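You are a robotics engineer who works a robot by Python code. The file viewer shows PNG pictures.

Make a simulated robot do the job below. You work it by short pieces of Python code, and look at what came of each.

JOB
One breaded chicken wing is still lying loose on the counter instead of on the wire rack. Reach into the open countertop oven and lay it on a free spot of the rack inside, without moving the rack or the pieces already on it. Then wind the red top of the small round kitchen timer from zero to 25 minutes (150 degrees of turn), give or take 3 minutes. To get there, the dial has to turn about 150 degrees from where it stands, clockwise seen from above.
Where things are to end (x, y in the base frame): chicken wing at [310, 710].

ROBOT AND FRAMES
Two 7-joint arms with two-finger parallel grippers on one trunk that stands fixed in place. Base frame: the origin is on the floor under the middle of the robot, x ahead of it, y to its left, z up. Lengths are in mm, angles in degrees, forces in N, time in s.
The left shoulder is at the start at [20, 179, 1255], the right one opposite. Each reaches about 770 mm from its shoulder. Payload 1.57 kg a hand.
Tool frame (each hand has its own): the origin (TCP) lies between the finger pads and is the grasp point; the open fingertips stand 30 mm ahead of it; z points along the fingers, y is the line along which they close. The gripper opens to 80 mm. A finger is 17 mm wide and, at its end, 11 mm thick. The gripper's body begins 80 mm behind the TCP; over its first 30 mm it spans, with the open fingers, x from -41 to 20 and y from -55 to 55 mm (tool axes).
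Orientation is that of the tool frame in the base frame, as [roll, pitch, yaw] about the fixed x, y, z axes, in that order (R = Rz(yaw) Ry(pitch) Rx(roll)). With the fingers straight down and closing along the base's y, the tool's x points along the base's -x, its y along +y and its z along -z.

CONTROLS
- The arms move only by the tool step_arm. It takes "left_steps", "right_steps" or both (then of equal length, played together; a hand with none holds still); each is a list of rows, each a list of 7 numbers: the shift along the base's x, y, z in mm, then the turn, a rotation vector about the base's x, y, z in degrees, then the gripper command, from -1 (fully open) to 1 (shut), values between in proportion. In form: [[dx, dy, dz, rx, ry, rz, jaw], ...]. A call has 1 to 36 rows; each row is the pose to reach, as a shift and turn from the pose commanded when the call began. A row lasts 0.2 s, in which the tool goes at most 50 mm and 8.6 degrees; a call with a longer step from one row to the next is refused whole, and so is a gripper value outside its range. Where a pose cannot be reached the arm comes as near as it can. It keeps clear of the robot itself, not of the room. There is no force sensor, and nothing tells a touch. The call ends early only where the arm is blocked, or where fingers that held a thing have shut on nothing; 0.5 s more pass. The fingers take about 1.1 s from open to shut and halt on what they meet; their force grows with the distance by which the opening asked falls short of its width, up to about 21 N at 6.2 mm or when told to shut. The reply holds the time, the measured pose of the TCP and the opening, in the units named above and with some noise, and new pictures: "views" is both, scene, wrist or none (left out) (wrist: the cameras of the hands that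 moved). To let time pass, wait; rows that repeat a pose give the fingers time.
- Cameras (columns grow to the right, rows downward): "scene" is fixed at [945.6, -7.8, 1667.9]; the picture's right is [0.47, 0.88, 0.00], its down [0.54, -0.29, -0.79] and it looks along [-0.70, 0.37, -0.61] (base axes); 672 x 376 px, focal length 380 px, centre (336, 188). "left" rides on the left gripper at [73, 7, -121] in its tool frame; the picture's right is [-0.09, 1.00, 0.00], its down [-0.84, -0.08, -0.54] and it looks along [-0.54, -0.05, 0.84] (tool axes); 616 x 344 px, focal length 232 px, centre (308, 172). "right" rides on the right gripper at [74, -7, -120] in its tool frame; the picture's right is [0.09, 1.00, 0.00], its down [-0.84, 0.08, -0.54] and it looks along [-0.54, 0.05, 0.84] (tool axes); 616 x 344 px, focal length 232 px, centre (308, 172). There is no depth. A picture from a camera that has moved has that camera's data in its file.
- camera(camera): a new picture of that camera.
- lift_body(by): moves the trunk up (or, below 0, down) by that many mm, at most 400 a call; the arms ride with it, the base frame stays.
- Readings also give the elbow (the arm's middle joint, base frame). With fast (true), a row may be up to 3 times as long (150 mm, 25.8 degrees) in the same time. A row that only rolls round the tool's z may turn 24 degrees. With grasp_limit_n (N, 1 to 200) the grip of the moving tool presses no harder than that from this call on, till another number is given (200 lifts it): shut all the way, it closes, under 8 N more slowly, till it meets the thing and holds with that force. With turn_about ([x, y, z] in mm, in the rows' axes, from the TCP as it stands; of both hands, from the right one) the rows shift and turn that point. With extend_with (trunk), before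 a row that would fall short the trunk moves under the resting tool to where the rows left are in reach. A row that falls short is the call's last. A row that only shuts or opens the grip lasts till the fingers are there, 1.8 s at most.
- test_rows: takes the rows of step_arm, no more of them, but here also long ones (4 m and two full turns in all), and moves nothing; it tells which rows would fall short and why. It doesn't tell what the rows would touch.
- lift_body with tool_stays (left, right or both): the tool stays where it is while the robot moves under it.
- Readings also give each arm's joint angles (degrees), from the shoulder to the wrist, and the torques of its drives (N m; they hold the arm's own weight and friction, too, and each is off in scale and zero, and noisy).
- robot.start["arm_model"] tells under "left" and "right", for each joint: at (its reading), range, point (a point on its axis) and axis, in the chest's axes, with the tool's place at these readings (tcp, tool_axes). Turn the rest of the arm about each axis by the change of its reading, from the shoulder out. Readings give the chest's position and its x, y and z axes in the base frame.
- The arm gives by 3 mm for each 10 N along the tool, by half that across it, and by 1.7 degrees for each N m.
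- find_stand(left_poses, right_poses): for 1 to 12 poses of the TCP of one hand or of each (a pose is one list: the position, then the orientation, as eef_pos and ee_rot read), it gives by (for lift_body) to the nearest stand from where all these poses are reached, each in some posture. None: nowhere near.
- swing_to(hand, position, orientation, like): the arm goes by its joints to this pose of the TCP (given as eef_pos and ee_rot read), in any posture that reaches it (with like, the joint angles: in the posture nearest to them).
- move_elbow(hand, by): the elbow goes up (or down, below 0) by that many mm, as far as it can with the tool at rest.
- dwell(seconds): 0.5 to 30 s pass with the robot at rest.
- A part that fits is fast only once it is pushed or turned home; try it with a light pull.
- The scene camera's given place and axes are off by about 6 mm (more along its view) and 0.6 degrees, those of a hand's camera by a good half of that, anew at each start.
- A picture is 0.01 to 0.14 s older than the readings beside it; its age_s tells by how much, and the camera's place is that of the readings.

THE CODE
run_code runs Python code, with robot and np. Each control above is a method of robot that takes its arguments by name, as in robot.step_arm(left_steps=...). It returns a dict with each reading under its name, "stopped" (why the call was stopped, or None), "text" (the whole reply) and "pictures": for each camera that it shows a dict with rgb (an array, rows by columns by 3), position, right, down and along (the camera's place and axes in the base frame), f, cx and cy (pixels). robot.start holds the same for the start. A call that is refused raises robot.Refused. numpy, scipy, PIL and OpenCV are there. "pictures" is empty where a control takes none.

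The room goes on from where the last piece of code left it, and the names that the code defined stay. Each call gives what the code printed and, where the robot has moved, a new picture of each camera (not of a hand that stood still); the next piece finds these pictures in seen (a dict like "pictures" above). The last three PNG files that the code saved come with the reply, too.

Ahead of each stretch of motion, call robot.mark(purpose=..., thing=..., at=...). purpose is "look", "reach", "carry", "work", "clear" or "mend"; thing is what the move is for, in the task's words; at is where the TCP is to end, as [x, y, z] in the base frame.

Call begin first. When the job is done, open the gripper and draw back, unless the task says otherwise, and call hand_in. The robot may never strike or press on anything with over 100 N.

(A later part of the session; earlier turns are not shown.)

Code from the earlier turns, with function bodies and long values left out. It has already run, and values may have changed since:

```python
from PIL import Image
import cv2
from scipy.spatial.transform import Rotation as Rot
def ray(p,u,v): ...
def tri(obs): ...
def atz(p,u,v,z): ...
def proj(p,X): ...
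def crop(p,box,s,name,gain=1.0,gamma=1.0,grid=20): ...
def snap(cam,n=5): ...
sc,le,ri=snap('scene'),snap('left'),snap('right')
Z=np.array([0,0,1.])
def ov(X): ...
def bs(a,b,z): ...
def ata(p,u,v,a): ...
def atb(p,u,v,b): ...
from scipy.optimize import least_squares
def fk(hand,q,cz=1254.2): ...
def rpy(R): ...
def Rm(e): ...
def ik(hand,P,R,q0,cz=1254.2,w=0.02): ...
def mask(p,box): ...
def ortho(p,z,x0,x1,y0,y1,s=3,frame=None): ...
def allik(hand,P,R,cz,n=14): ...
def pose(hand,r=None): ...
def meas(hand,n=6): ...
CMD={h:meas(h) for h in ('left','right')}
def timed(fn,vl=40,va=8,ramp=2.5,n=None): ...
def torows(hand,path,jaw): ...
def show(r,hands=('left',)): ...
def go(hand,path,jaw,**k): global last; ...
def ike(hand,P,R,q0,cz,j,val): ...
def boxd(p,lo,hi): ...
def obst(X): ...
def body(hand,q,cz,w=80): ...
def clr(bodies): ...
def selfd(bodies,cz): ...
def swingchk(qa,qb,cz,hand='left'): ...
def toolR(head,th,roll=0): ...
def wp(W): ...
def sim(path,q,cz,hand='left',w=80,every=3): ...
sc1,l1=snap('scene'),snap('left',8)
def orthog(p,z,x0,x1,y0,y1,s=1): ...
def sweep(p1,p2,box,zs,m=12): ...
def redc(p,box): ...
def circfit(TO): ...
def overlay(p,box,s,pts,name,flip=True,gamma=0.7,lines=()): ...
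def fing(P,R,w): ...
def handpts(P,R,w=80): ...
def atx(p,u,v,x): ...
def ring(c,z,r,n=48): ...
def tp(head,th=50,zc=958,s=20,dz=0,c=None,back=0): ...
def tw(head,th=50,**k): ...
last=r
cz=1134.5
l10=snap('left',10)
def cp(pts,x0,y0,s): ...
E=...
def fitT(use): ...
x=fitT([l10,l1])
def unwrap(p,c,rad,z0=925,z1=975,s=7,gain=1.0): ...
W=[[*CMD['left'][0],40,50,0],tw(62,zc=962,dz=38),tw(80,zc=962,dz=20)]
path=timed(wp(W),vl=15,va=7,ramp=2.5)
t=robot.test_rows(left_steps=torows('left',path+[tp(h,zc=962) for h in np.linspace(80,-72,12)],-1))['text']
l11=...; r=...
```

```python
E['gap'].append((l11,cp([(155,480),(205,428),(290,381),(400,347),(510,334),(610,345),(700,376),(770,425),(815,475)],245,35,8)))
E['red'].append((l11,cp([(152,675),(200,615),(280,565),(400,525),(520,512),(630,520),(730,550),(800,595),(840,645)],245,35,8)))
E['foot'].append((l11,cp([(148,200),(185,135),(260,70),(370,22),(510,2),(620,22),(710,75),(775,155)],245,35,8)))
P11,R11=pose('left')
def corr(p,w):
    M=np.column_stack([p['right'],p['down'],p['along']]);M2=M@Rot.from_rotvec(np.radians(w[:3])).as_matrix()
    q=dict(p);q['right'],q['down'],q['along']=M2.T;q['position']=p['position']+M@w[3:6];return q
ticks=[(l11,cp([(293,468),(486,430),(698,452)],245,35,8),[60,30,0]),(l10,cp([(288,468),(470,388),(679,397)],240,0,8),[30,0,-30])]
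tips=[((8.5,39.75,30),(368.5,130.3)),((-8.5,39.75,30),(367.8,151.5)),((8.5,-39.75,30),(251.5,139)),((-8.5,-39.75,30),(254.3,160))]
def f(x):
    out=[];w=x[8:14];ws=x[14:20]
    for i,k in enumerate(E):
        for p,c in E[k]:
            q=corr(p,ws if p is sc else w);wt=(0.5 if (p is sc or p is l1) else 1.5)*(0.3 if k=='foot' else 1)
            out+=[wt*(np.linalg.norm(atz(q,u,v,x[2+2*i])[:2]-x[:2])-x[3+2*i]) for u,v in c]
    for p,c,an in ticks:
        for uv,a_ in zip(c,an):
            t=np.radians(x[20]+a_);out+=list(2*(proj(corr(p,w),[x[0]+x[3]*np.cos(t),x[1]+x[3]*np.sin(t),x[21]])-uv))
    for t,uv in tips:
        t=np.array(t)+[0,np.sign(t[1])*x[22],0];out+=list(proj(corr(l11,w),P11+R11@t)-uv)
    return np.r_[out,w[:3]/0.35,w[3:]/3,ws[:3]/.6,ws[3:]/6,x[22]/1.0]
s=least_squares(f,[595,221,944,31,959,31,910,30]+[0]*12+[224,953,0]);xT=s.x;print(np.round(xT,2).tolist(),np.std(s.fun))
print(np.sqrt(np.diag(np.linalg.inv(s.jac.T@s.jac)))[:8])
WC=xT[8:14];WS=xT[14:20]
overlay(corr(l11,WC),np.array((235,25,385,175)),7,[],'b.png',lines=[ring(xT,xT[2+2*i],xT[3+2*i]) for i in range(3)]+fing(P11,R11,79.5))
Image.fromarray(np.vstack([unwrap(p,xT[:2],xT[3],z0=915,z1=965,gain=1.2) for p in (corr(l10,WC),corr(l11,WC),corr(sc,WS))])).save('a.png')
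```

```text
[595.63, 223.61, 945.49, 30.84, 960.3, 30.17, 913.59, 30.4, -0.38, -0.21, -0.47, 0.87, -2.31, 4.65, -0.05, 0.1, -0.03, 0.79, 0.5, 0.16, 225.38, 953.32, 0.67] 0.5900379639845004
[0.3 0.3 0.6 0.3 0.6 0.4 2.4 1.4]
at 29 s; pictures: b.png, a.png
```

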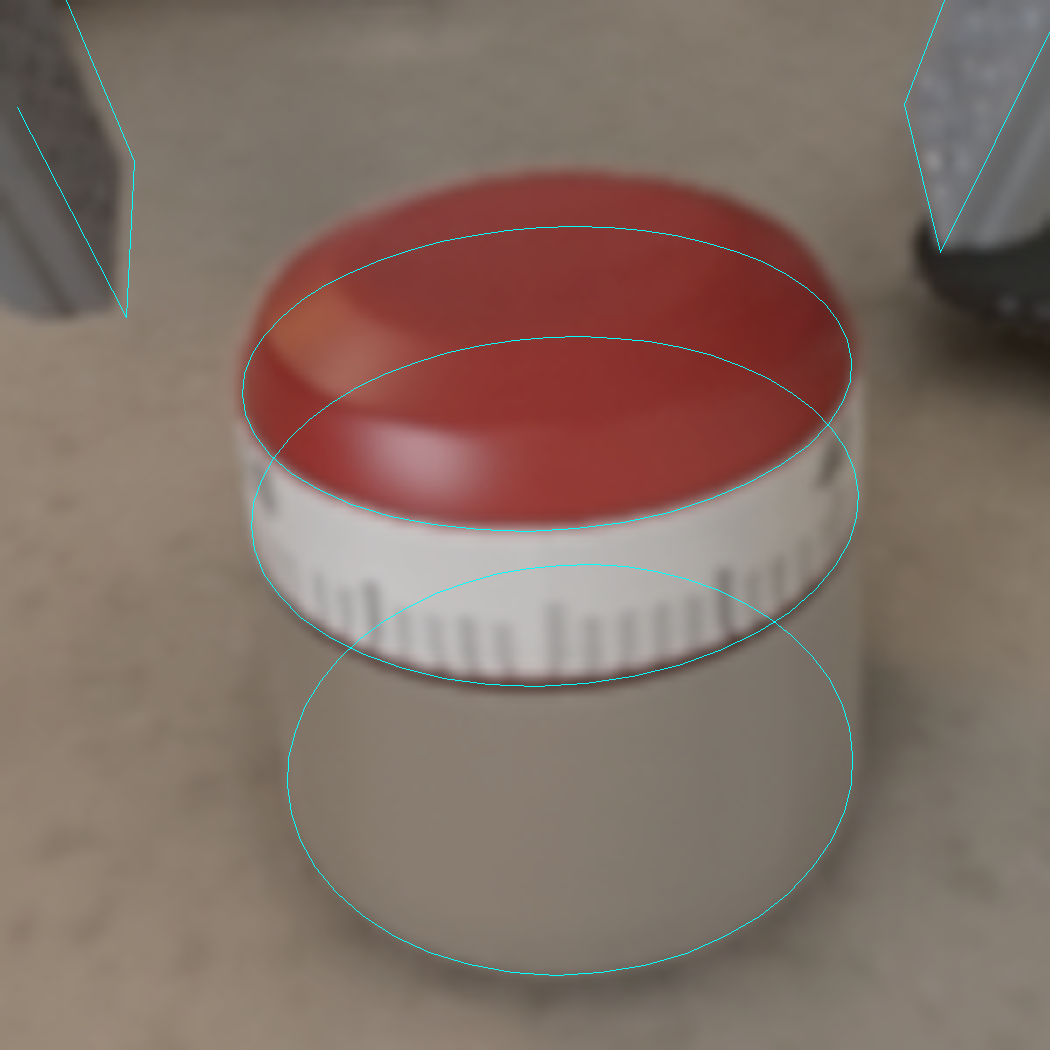

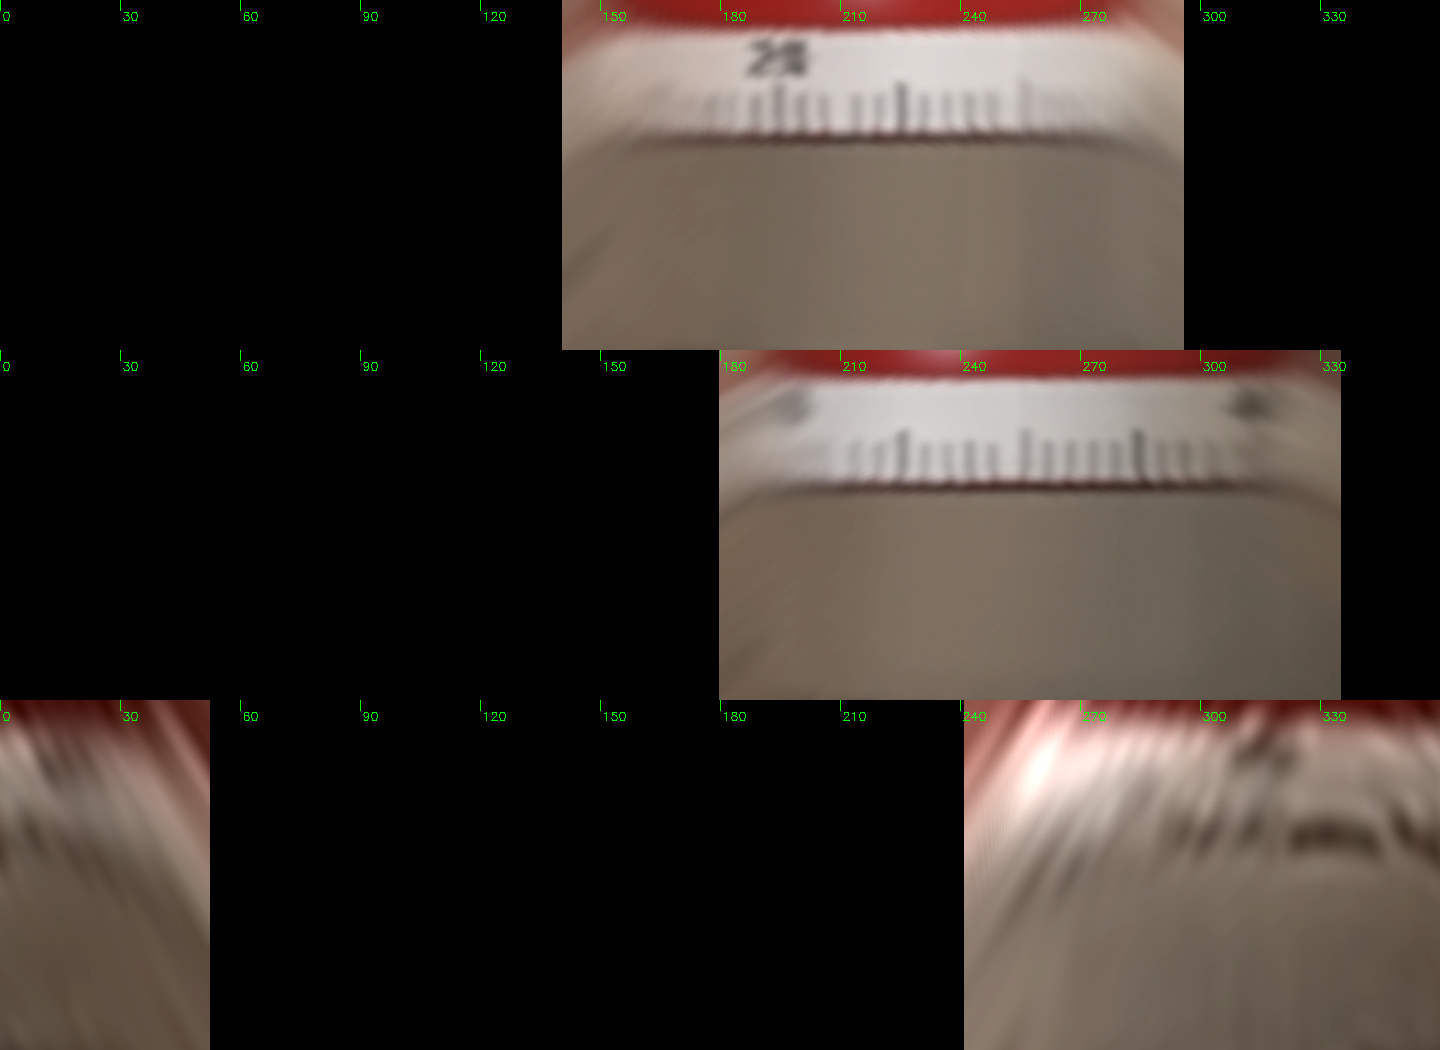

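```python
TC=np.array([595.5,223.2])
W=[[*CMD['left'][0],80,50,0],tw(80,zc=963.5)]
path=timed(wp(W),vl=9,ramp=2)
t=robot.test_rows(left_steps=torows('left',path+[tp(h,zc=962) for h in np.linspace(80,-72,12)],-1))['text'];print(len(path),t)
r=go('left',path+[path[-1]],[-1]*len(path)+[1],grasp_limit_n=200)
l12=snap('left',25);sc12=snap('scene',10);print(CMD['left'][0])
def hp(p,z0=912,z1=962):
    im=unwrap(p,TC,30.8,z0=z0,z1=z1).astype(np.float32).mean(-1)
    return np.clip(128+25*(cv2.GaussianBlur(im,(0,0),2)-cv2.GaussianBlur(im,(0,0),14)),0,255).astype(np.uint8)
Image.fromarray(np.vstack([hp(corr(p,WC)) for p in (l10,l11,l12)])).save('a.png')
overlay(corr(l12,WC),np.array((235,45,385,195)),7,[],'b.png')
crop(sc12,(315,305,385,376),12,'c.png',gamma=0.7,grid=10)
```

```text
4 every row is in reach
stopped None clock 31.3 chest [-0.8, 0.1, 1134.5]
left [594.1, 209.2, 977.7] [179.7, 39.9, -100.2] w 61.3 
 q [93.8, -0.3, -107.5, 22.3, 68.5, -95.2, 100.7] 
 tq [15.7, 0.36, 2.21, -1.58, -0.51, -0.2, 0.26] elbow [311.3, 152.2, 1142.5]
[593.3 210.5 978.8]
at 31 s; pictures: scene, left, a.png, b.png, c.png
```

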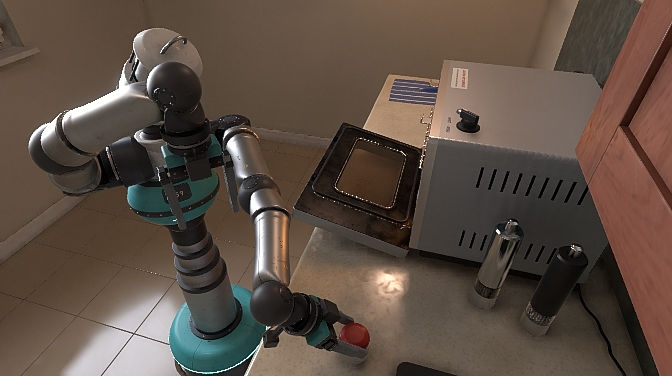

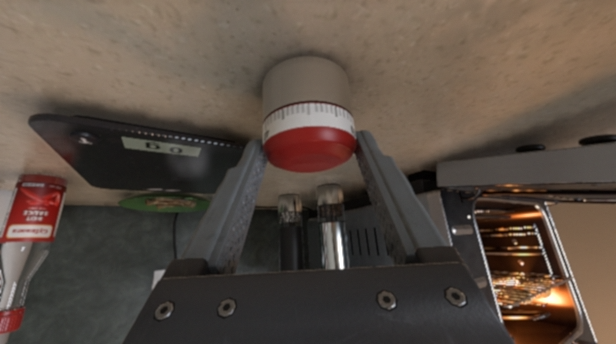

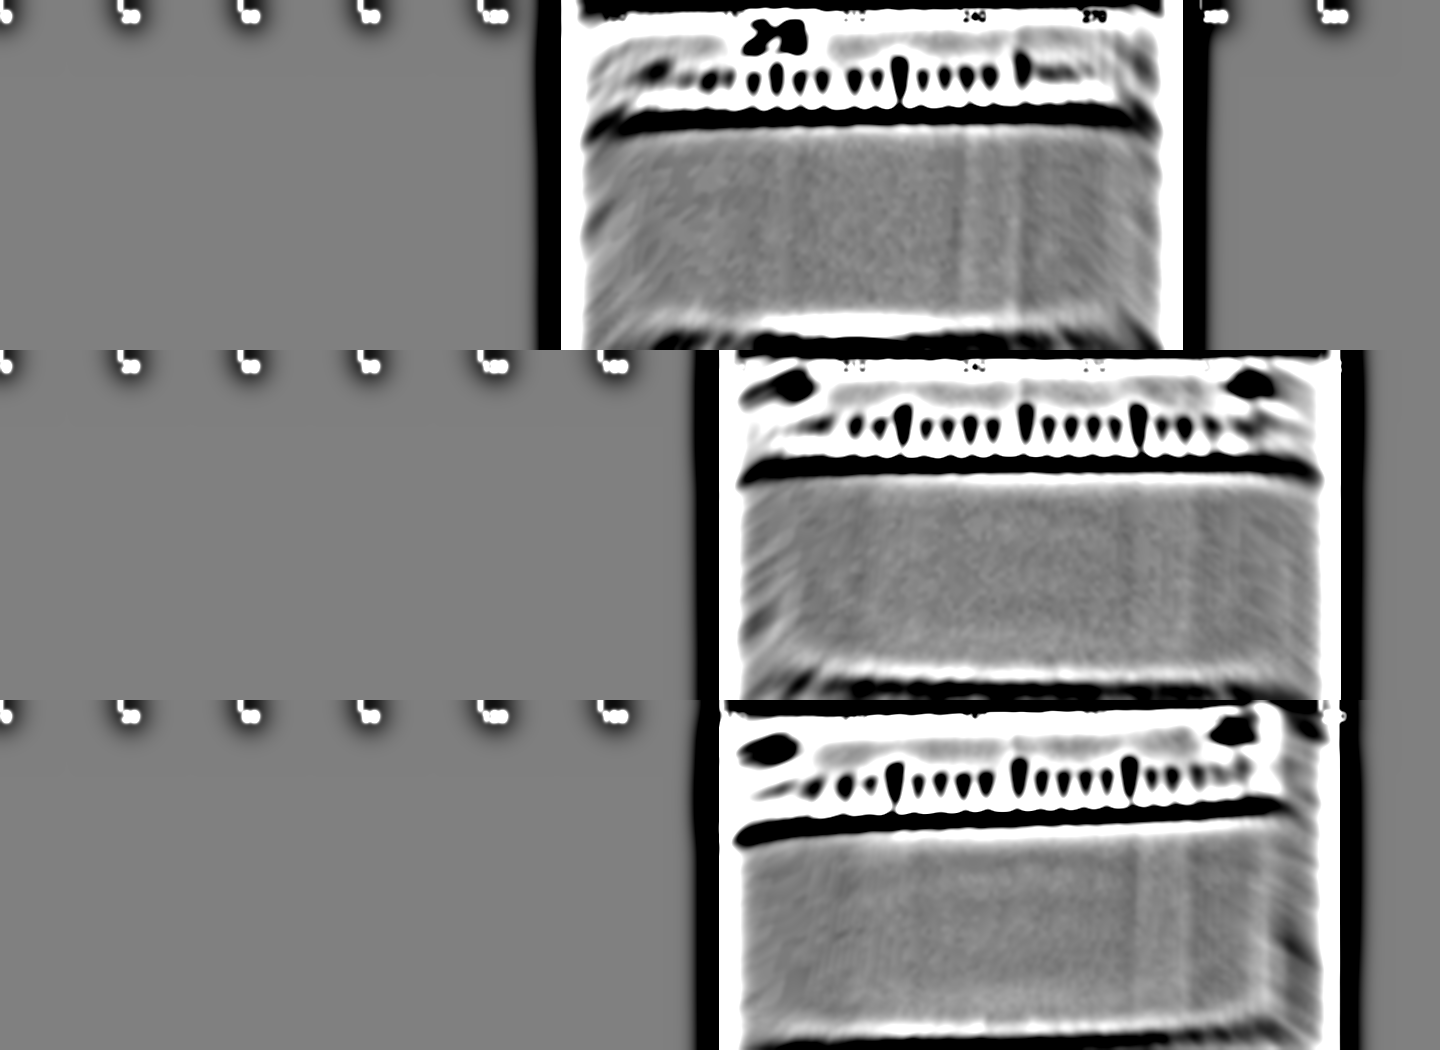

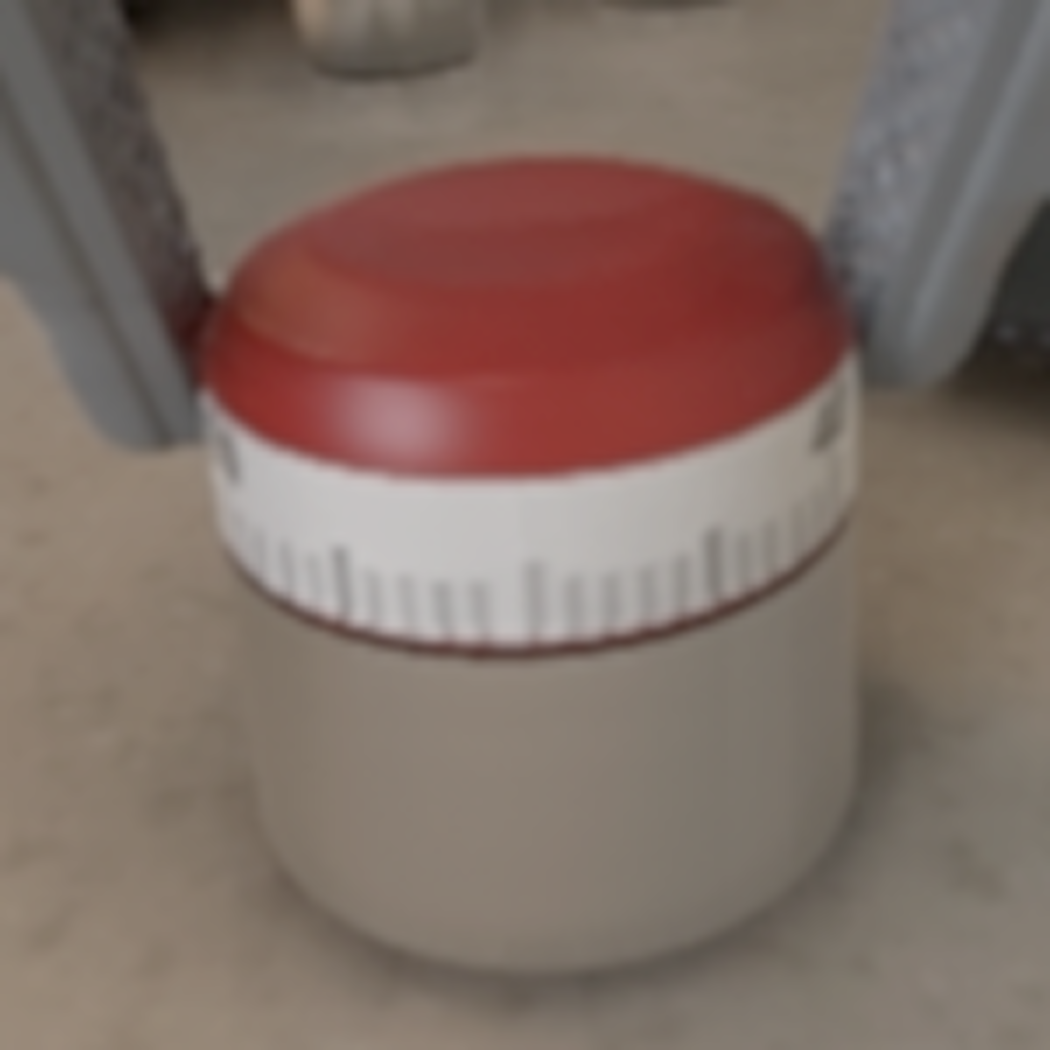

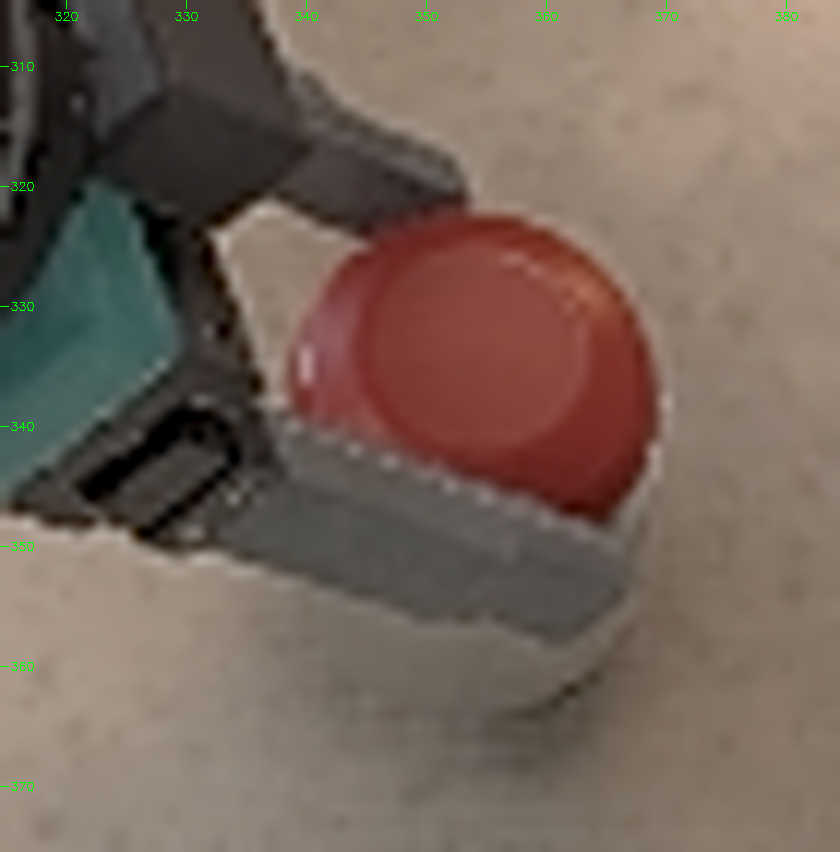

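```python
def seamfit(p,c0,r0=30.84,z0=945.5):
    q=corr(p,WC);g=p['rgb'].astype(np.float32)[...,1];d=q['position'][:2]-c0;a0=np.arctan2(d[1],d[0]);pts=[]
    from scipy.ndimage import map_coordinates
    for t in a0+np.radians(np.arange(-55,56,3)):
        zs=np.arange(z0-5,z0+3,.1);uv=np.array([proj(q,[c0[0]+r0*np.cos(t),c0[1]+r0*np.sin(t),z]) for z in zs])
        val=map_coordinates(g,[uv[:,1]-.5,uv[:,0]-.5],order=3);pts.append(uv[np.argmin(val)])
    s=least_squares(lambda x:[np.linalg.norm(atz(q,u,v,z0)[:2]-x)-r0 for u,v in pts],c0,loss='soft_l1')
    return s.x,np.std(s.fun).round(2)
for p in (l10,l11,l12): print(seamfit(p,TC))
Pc,Rc=CMD['left']
AX=np.array([*TC,0.])
def turn(a,press):
    Rz=Rot.from_euler('z',-a,degrees=True).as_matrix()
    return AX+Rz@(Pc-AX)-Z*press,Rz@Rc
robot.mark(purpose='work',thing='red top of the kitchen timer',at=turn(150,1.5)[0].round().tolist())
path=[turn(a,p) for a,p in((0.5,1.8),(4,1.8),(9,1.8),(14.5,1.8),(19.5,1.8),(22.5,1.8))]
r=go('left',path,1)
l13=snap('left',30);print(CMD['left'][0],seamfit(l13,TC))
def prof(p,c):
    im=unwrap(corr(p,WC),c,30.8,z0=920,z1=941).astype(np.float32)[30:].mean((0,2))
    from scipy.ndimage import gaussian_filter1d as gf
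    return gf(im,1.5,order=1)-gf(im,8,order=1)
def hp(p,c,z0=912,z1=962):
    im=unwrap(corr(p,WC),c,30.8,z0=z0,z1=z1).astype(np.float32).mean(-1)
    o=np.clip(128+35*(cv2.GaussianBlur(im,(0,0),sigmaX=1.5,sigmaY=5)-cv2.GaussianBlur(im,(0,0),sigmaX=14,sigmaY=5)),0,255).astype(np.uint8)
    for a_ in range(0,360,15): cv2.line(o,(a_*4,335),(a_*4,350),255);cv2.putText(o,str(a_),(a_*4+2,345),0,.4,255)
    return o
Image.fromarray(np.vstack([hp(p,seamfit(p,TC)[0]) for p in (l10,l12,l13)])).save('a.png')
overlay(corr(l13,WC),np.array((235,45,385,195)),7,[],'b.png')
```

```text
(array([595.2, 223.5]), np.float64(0.09))
(array([595.4, 223.6]), np.float64(0.08))
(array([594.2, 223.2]), np.float64(0.09))
stopped None clock 32.9 chest [-0.3, -0.6, 1135.6]
left [587.0, 211.0, 979.4] [-180.0, 40.1, -122.4] w 61.3 
 q [100.8, 20.2, -110.1, 65.5, 66.7, -88.2, 103.9] 
 tq [12.65, 0.89, 4.02, -1.75, 0.01, -0.18, 0.28] elbow [299.3, 254.9, 1178.4]
[588.6 212.4 977. ] (array([592.3, 222.5]), np.float64(0.09))
at 33 s; pictures: scene, left, a.png, b.png
```

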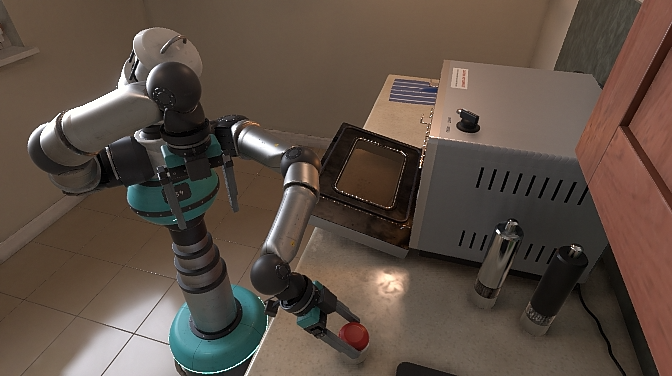

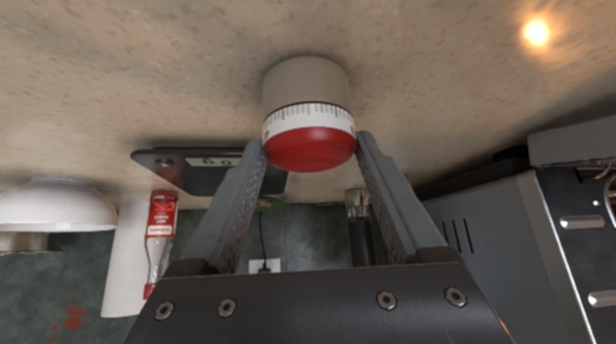

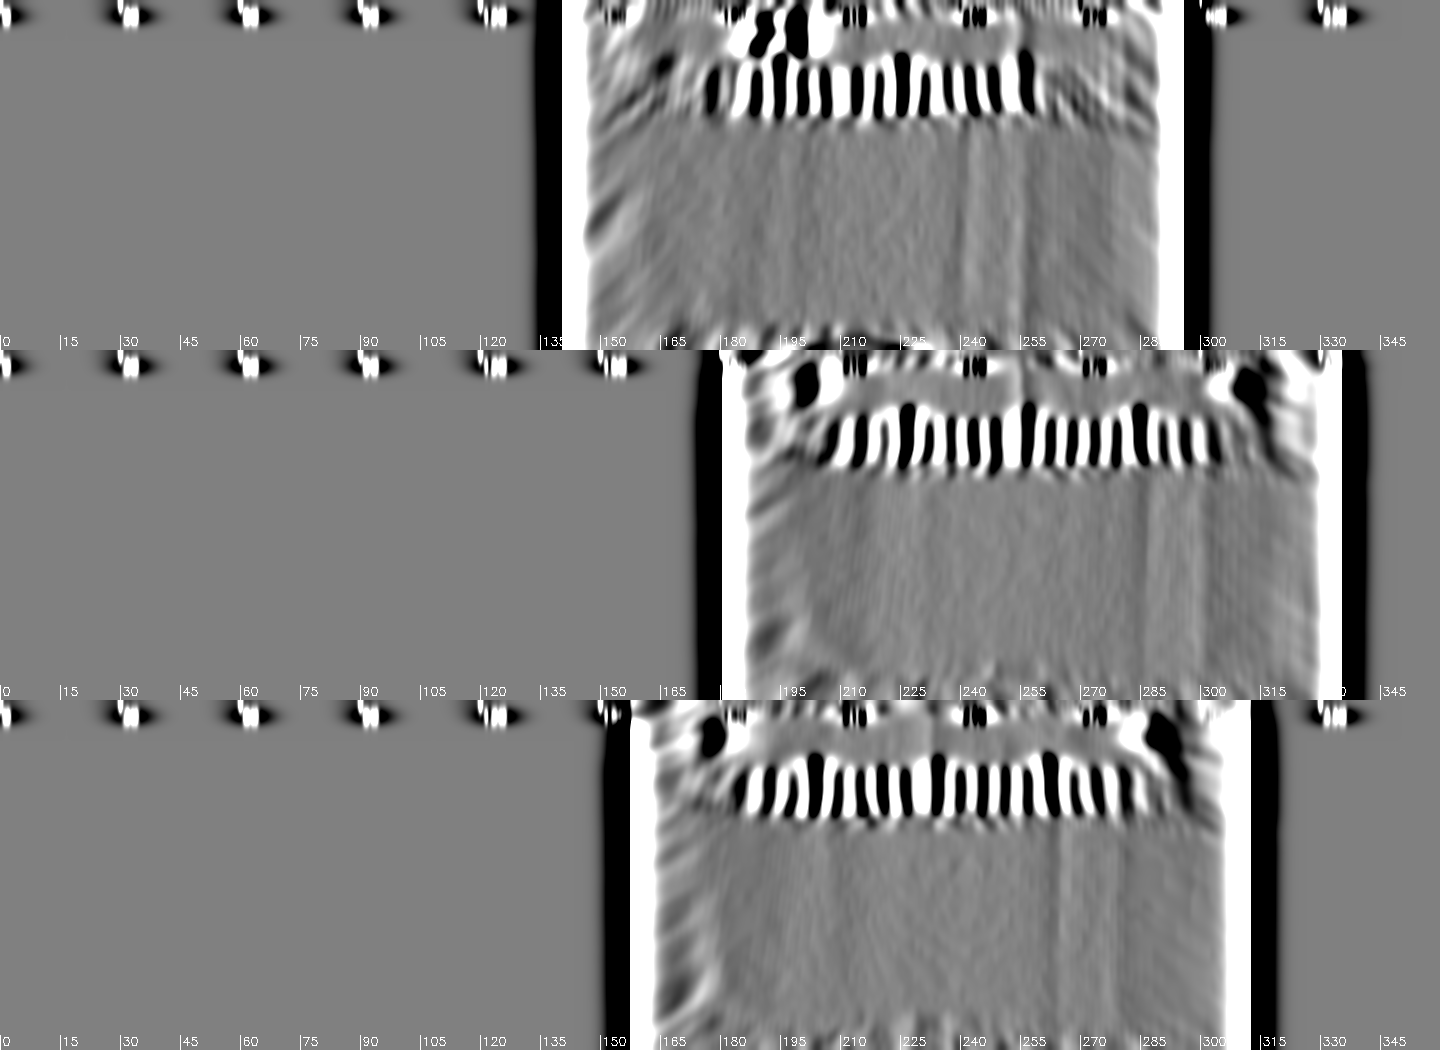

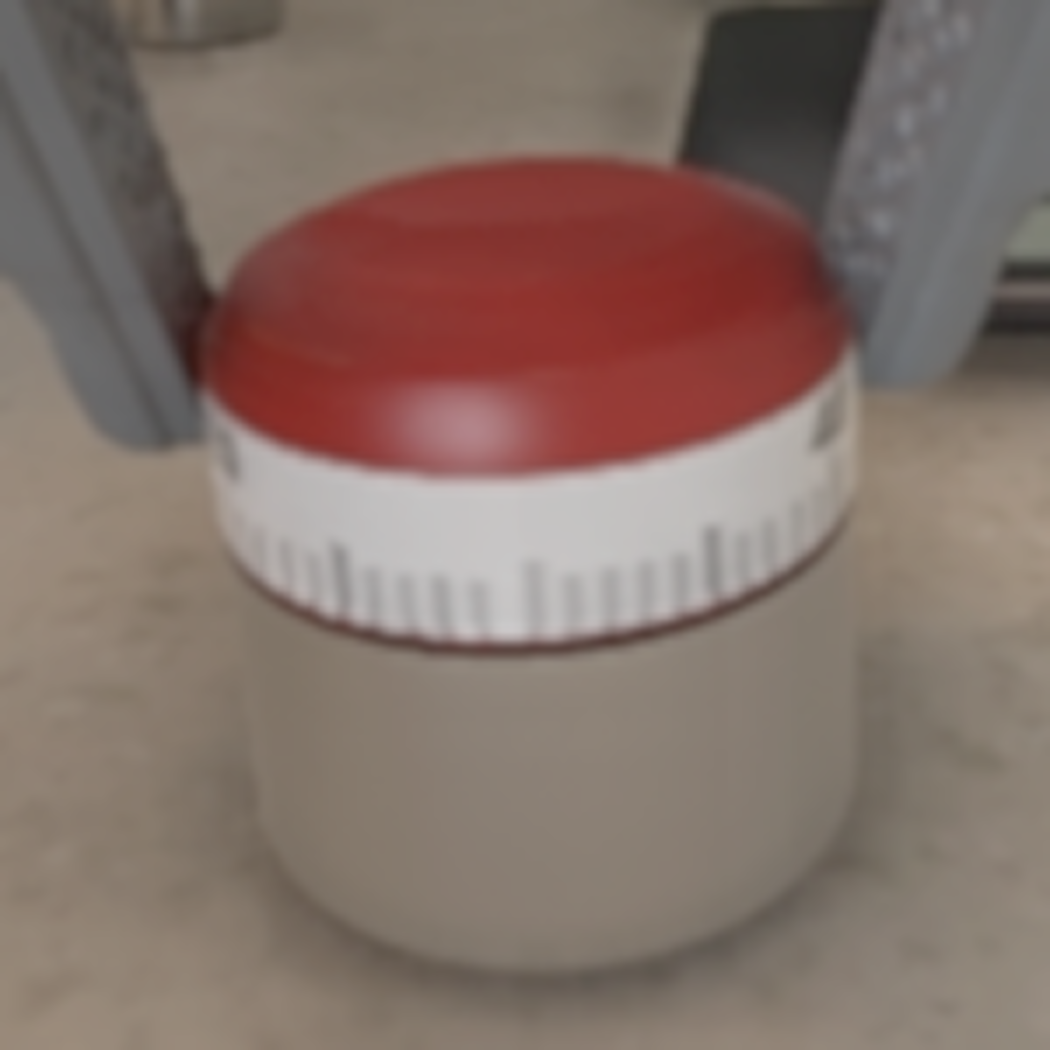

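```python
def snapf(cam,n):
    L=[robot.camera(camera=cam)['pictures'][cam] for i in range(n)]
    p=dict(L[-1]);p['f32']=np.mean([l['rgb'] for l in L],0).astype(np.float32);p['rgb']=p['f32'].round().astype(np.uint8)
    print('pos sd',np.std([l['position'] for l in L],0))
    for k in ('position','right','down','along'): p[k]=np.mean([l[k] for l in L],0)
    return p
l13=snapf('left',60);sc13=snapf('scene',15)
def rawhp(p,y0):
    g=p.get('f32',p['rgb']).astype(np.float32).mean(-1)
    h=cv2.GaussianBlur(g,(0,0),sigmaX=.3,sigmaY=1.5)-cv2.GaussianBlur(g,(0,0),sigmaX=2,sigmaY=1.5)
    return cv2.resize(np.clip(128+70*h[y0:y0+100,250:360],0,255).astype(np.uint8),None,fx=6,fy=6,interpolation=cv2.INTER_CUBIC)
Image.fromarray(np.vstack([np.hstack([rawhp(l10,0),rawhp(l11,15)]),np.hstack([rawhp(l12,35),rawhp(l13,35)])])).save('a.png')
Image.fromarray(np.hstack([crop(p,(330,315,380,376),9,'b.png',gamma=0.7,grid=10) for p in (sc,sc12,sc13)])).save('b.png')
for box in ((500,560,200,280),(640,690,170,220),(560,600,165,185)):
    sweep(corr(l12,WC),corr(l13,WC),box,(905,909),m=8);sweep(corr(l11,WC),corr(l12,WC),box,(905,909),m=8)
```

```text
pos sd [0. 0. 0.]
pos sd [0. 0. 0.]
905 0.17 [1 5] | 909 0.19 [3 5] | 
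905 0.32 [1 1] | 909 0.44 [1 1] | 
905 0.67 [-3  2] | 909 0.7 [-1  1] | 
905 0.65 [ 1 -1] | 909 0.6 [1 0] | 
905 0.68 [-8  5] | 909 0.66 [-8  4] | 
905 0.81 [8 8] | 909 0.76 [8 8] |
at 33 s; pictures: a.png, b.png
```

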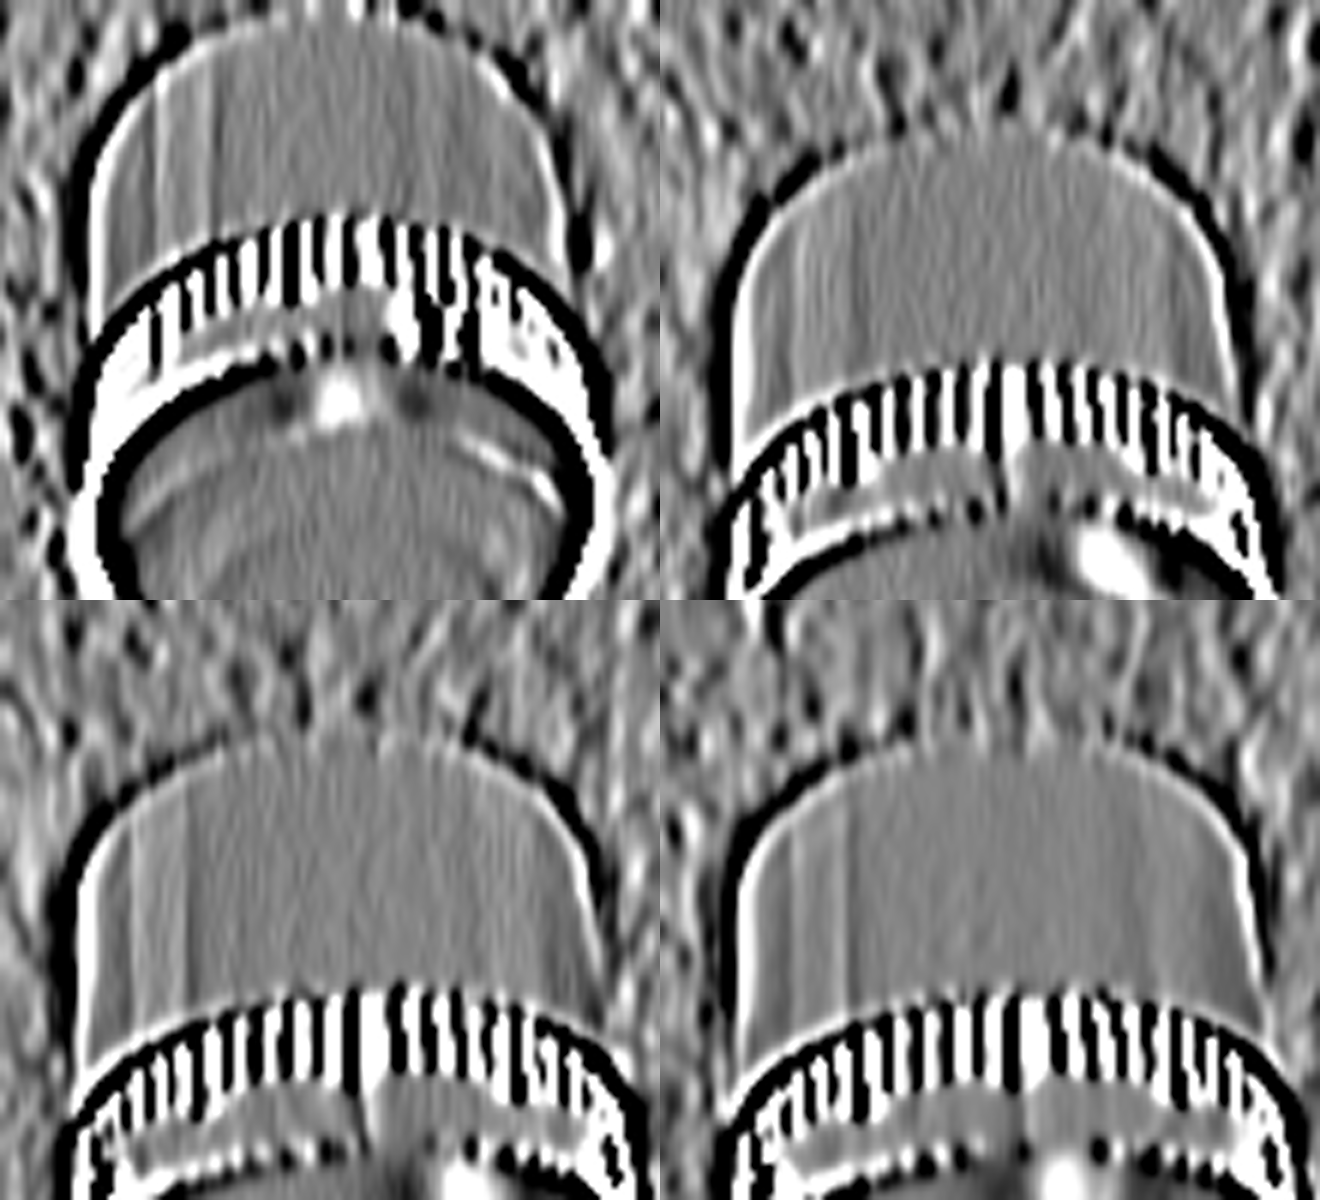

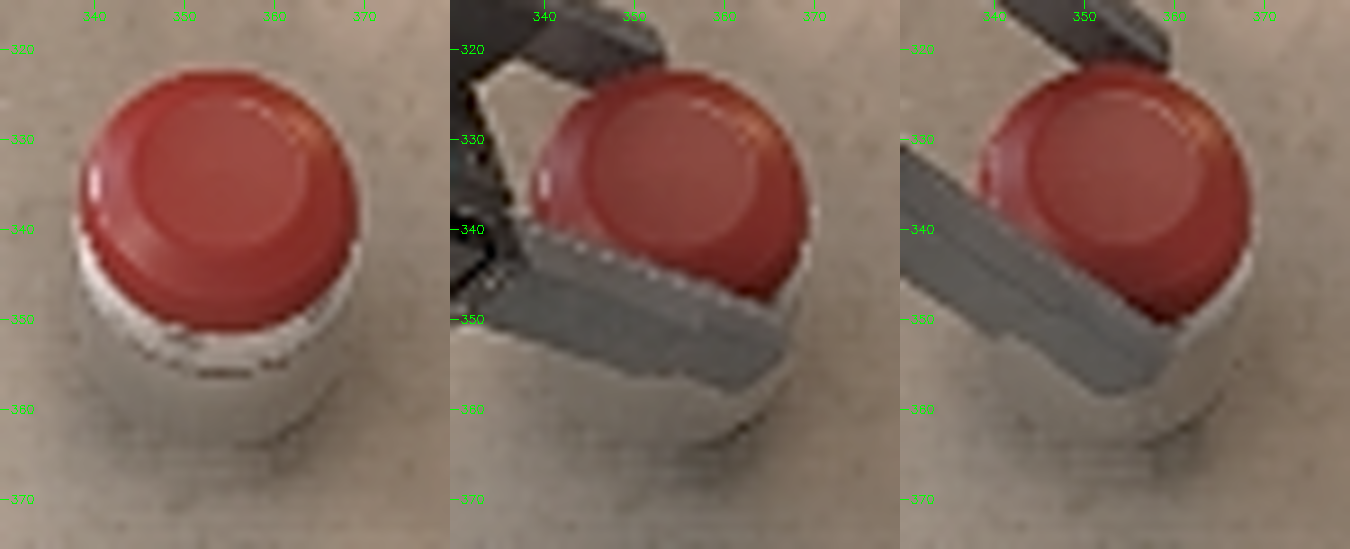

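```python
from scipy.ndimage import map_coordinates
def gray(p): return np.log(p.get('f32',p['rgb']).astype(np.float32).mean(-1)+5)
def projv(p,W):
    d=W-p['position'];zz=d@p['along'];return p['cx']+p['f']*(d@p['right'])/zz-.5,p['cy']+p['f']*(d@p['down'])/zz-.5,zz
def moved(p,x,c):
    Rr=Rot.from_rotvec(np.radians(x[3:6])).as_matrix();q=dict(p)
    for k in('right','down','along'):q[k]=Rr@p[k]
    q['position']=c+Rr@(p['position']-c)+x[:3];return q
def align(pa,pb,zc=907.,name=None):
    xs=np.arange(400,800,.7);ys=np.arange(40,420,.7);X,Y=np.meshgrid(xs,ys);W=np.stack([X,Y,np.full_like(X,zc)],-1)
    def ok(p):
        u,v,zz=projv(p,W);return (zz>0)&(u>4)&(u<611)&(v>3)&(v<105)&~((u>245)&(u<368)&(v>proj(p,[*TC,905])[1]-45))
    m=cv2.erode((ok(pa)&ok(pb)).astype(np.uint8),np.ones((21,21)))>0
    def im(p,g,sg):
        u,v,_=projv(p,W);o=map_coordinates(g,[v,u],order=1,mode='nearest').astype(np.float32)
        return cv2.GaussianBlur(o,(0,0),sg)-cv2.GaussianBlur(o,(0,0),sg*2.5)
    ga,gb=gray(pa),gray(pb);c=np.array([*TC,955.]);x=np.zeros(6)
    for sg in (3.5,2):
        a=im(pa,ga,sg)[m]
        for it in range(6):
            b=im(moved(pb,x,c),gb,sg)[m];st_=np.array([.2,.2,.2,.05,.05,.05])
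            J=np.stack([(im(moved(pb,x+np.eye(6)[i]*st_[i],c),gb,sg)[m]-im(moved(pb,x-np.eye(6)[i]*st_[i],c),gb,sg)[m])/st_[i]/2 for i in range(6)],1)
            e=a-b;w=1/np.sqrt(1+(e/(1.5*e.std()))**2);x=x+np.linalg.lstsq(J*w[:,None],e*w,rcond=None)[0]
    print(np.round(x,2).tolist(),'corr',np.corrcoef(a,b)[0,1].round(2),m.sum());return moved(pb,x,c)
c11,c12,c13=[corr(p,WC) for p in (l11,l12,l13)]
def carry(pa,pb,X):
    Ma=np.column_stack([pa[k] for k in('right','down','along')]);Mb=np.column_stack([pb[k] for k in('right','down','along')])
    return pb['position']+Mb@Ma.T@(X-pa['position'])-X,np.degrees(Rot.from_matrix(Mb@Ma.T).as_rotvec())
for zc in (905,909):
    a13=align(c12,c13,zc);print('timer shift',carry(c12,a13,np.array([594.2,223.2,955])),'by readings',carry(c12,c13,np.array([594.2,223.2,955])))
def shift2(pa,pb,box):
    x0,y0,x1,y1=box;V,U=np.mgrid[y0:y1,x0:x1].astype(float)
    f=lambda p:cv2.GaussianBlur(p['rgb'].astype(np.float32)[...,1],(0,0),.7)
    a,b=f(pa),f(pb)
    s=least_squares(lambda x:(map_coordinates(b,[V+x[1],U+x[0]],order=3)*x[2]+x[3]-a[y0:y1,x0:x1]).ravel(),[.01,.01,1,.01],diff_step=None,x_scale=1,jac='3-point',loss='soft_l1');return np.round(s.x[:2],2).tolist()
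print(cv2.phaseCorrelate(*[p['rgb'][324:343,343:365,1].astype(np.float32) for p in (sc12,sc13)]))
```

```text
[4.0, 20.73, -7.11, -20.72, 9.46, -2.02] corr 0.04 13899
timer shift (array([ 1.7, 19.7, -5.3]), array([-22.1,   4.8, -24.2])) by readings (array([-2.5, -1.6,  0.7]), array([  0.2,  -0.5, -22.5]))
[10.89, 26.77, -18.87, -36.77, 18.68, -1.33] corr 0.02 12592
timer shift (array([  9. ,  26.3, -16.3]), array([-39.8,  10.8, -22.8])) by readings (array([-2.5, -1.6,  0.7]), array([  0.2,  -0.5, -22.5]))
((0.125113216537855, 0.4497908424145578), 0.9563384413719177)
at 33 s; pictures: none, as the robot has not moved
```

```python
ims=[]
for p in (c12,c13):
    o=ortho(p,907,400,800,60,480,1.7).astype(np.float32);ims.append(np.clip((o-cv2.GaussianBlur(o,(0,0),25))*5+128,0,255).astype(np.uint8))
Image.fromarray(np.hstack(ims)).save('a.png')
def lk(pa,pb,box,mask=None):
    x0,y0,x1,y1=box;V,U=np.mgrid[y0:y1,x0:x1].astype(float)
    def f(p):
        g=p.get('f32',p['rgb']).astype(np.float32);return cv2.GaussianBlur(g[...,1]/(g[...,0]+1),(0,0),.8)
    a,b=f(pa),f(pb);m=np.ones(U.shape,bool) if mask is None else mask(U,V)
    best=min(((np.std((map_coordinates(b[y0-5:y1+5,x0-5:x1+5],[V+dy-y0+5,U+dx-x0+5],order=3)-a[y0:y1,x0:x1])[m]),dx,dy) for dx in np.arange(-1.5,1.5,.05) for dy in np.arange(-1.5,1.5,.05)))
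    return np.round(best,3).tolist()
print(lk(sc,sc12,(354,320,373,343)),lk(sc,sc13,(338,320,373,346),lambda U,V:((U>360)&(V>324))|((U<347)&(V>322)&(V<333))))
```

```text
[0.019, 0.1, -0.1] [0.018, -0.6, -0.4]
at 33 s; pictures: a.png
```

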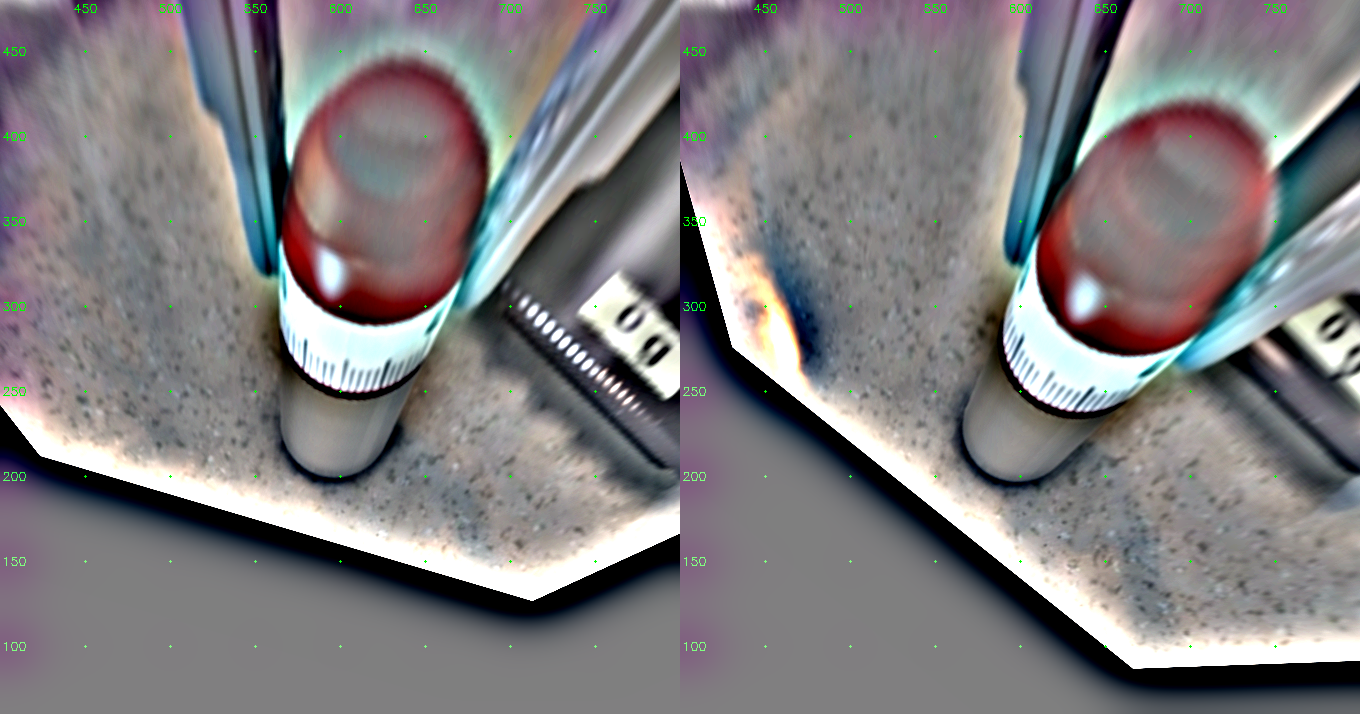

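```python
def og(p,z,cx,cy,h,s=2):
    xs=cx+np.arange(-h*s,h*s+1)/s;ys=cy+np.arange(-h*s,h*s+1)/s;X,Y=np.meshgrid(xs,ys)
    u,v,zz=projv(p,np.stack([X,Y,np.full_like(X,z)],-1))
    bad=(zz<=0)|(u<1)|(u>614)|(v<0)|(v>128)|((u>256)&(u<356)&(v>proj(p,[*TC,905])[1]-32))
    o=map_coordinates(gray(p),[v,u],order=1,mode='nearest').astype(np.float32)
    return cv2.GaussianBlur(o,(0,0),.8*s)-cv2.GaussianBlur(o,(0,0),2.2*s),bad.mean()
def align(pa,pb,zc,verbose=False):
    M=[]
    for cx in range(420,780,14):
        for cy in range(60,400,14):
            if not all(0<projv(p,np.array([cx,cy,zc]))[1]<125 for p in(pa,pb)):continue
            a,ba=og(pa,zc,cx,cy,11)
            if ba>0 or og(pb,zc,cx,cy,11)[1]>0:continue
            b,_=og(pb,zc,cx,cy,18)
            c=cv2.matchTemplate(b,a,cv2.TM_CCOEFF_NORMED);_,mx,_,(i,j)=cv2.minMaxLoc(c)
            if mx<.65 or min(i,j)==0 or max(i,j)==28:continue
            di=(c[j,i-1]-c[j,i+1])/2/(c[j,i-1]-2*c[j,i]+c[j,i+1]);dj=(c[j-1,i]-c[j+1,i])/2/(c[j-1,i]-2*c[j,i]+c[j+1,i])
            M.append((cx,cy,(i+di-14)/2,(j+dj-14)/2,mx))
    M=np.array(M);c=np.array([*TC,955.])
    uv=[proj(pb,[m[0]+m[2],m[1]+m[3],zc]) for m in M]
    f=lambda x:np.r_[np.concatenate([proj(moved(pb,x,c),[m[0],m[1],zc])-u for m,u in zip(M,uv)]),x[3:]*.3]
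    s=least_squares(f,np.zeros(6),loss='soft_l1',f_scale=.3)
    print(len(M),np.round(s.x,2).tolist(),np.median(abs(s.fun)).round(2));return moved(pb,s.x,c)
for zc in (905,909):
    a13=align(c12,c13,zc);print('timer shift',carry(c12,a13,np.array([594.2,223.2,955])))
    align(c12,c11,zc);align(c13,corr(l10,WC),zc)
```

```text
64 [-1.2, 2.2, -1.05, 0.2, -0.02, 0.02] 0.06
timer shift (array([-3.7,  0.6, -0.4]), array([  0.4,  -0.4, -22.5]))
110 [-0.83, 0.7, -0.21, -0.13, -0.06, 0.07] 0.07
87 [-3.05, 1.38, 1.8, 0.27, -0.28, -0.07] 0.06
61 [0.73, 1.5, -1.01, 0.16, -0.01, -0.0] 0.06
timer shift (array([-1.7, -0.1, -0.3]), array([  0.4,  -0.4, -22.5]))
104 [-0.83, 0.8, -0.89, -0.17, -0.07, 0.04] 0.08
83 [-1.85, 0.31, 0.08, 0.28, -0.27, -0.06] 0.06
at 33 s; pictures: none, as the robot has not moved
```

```python
angs=[24,27.5,32,37.5,44,51,58,65,72,79,85.5,90.5,93]
path=[turn(a,2.6) for a in angs]
print(robot.test_rows(left_steps=torows('left',path+[turn(a,2.6) for a in np.linspace(100,152,10)],1))['text'])
r=go('left',path,1)
l14=snapf('left',30);sc14=snapf('scene',15);print(CMD['left'][0],seamfit(l14,TC))
overlay(corr(l14,WC),np.array((235,45,385,195)),7,[],'a.png')
Image.fromarray(np.hstack([crop(p,(330,315,380,376),12,'b.png',gamma=0.7,grid=10) for p in (sc,sc14)])).save('b.png')
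Image.fromarray(np.hstack([rawhp(l13,35),rawhp(l14,35)])).save('c.png')
```

```text
every row is in reach
stopped None clock 35.8 chest [-2.1, -0.1, 1134.6]
left [581.2, 226.2, 978.3] [-179.9, 40.3, 167.2] w 61.3 
 q [105.0, 51.2, -111.1, 89.7, 78.7, -44.9, 33.1] 
 tq [10.8, -1.45, 5.5, -1.16, -0.06, 0.11, 0.31] elbow [218.7, 390.4, 1178.7]
pos sd [0. 0. 0.]
pos sd [0. 0. 0.]
[583.  226.1 976.2] (array([595.9, 223.3]), np.float64(0.1))
at 36 s; pictures: scene, left, a.png, b.png, c.png
```

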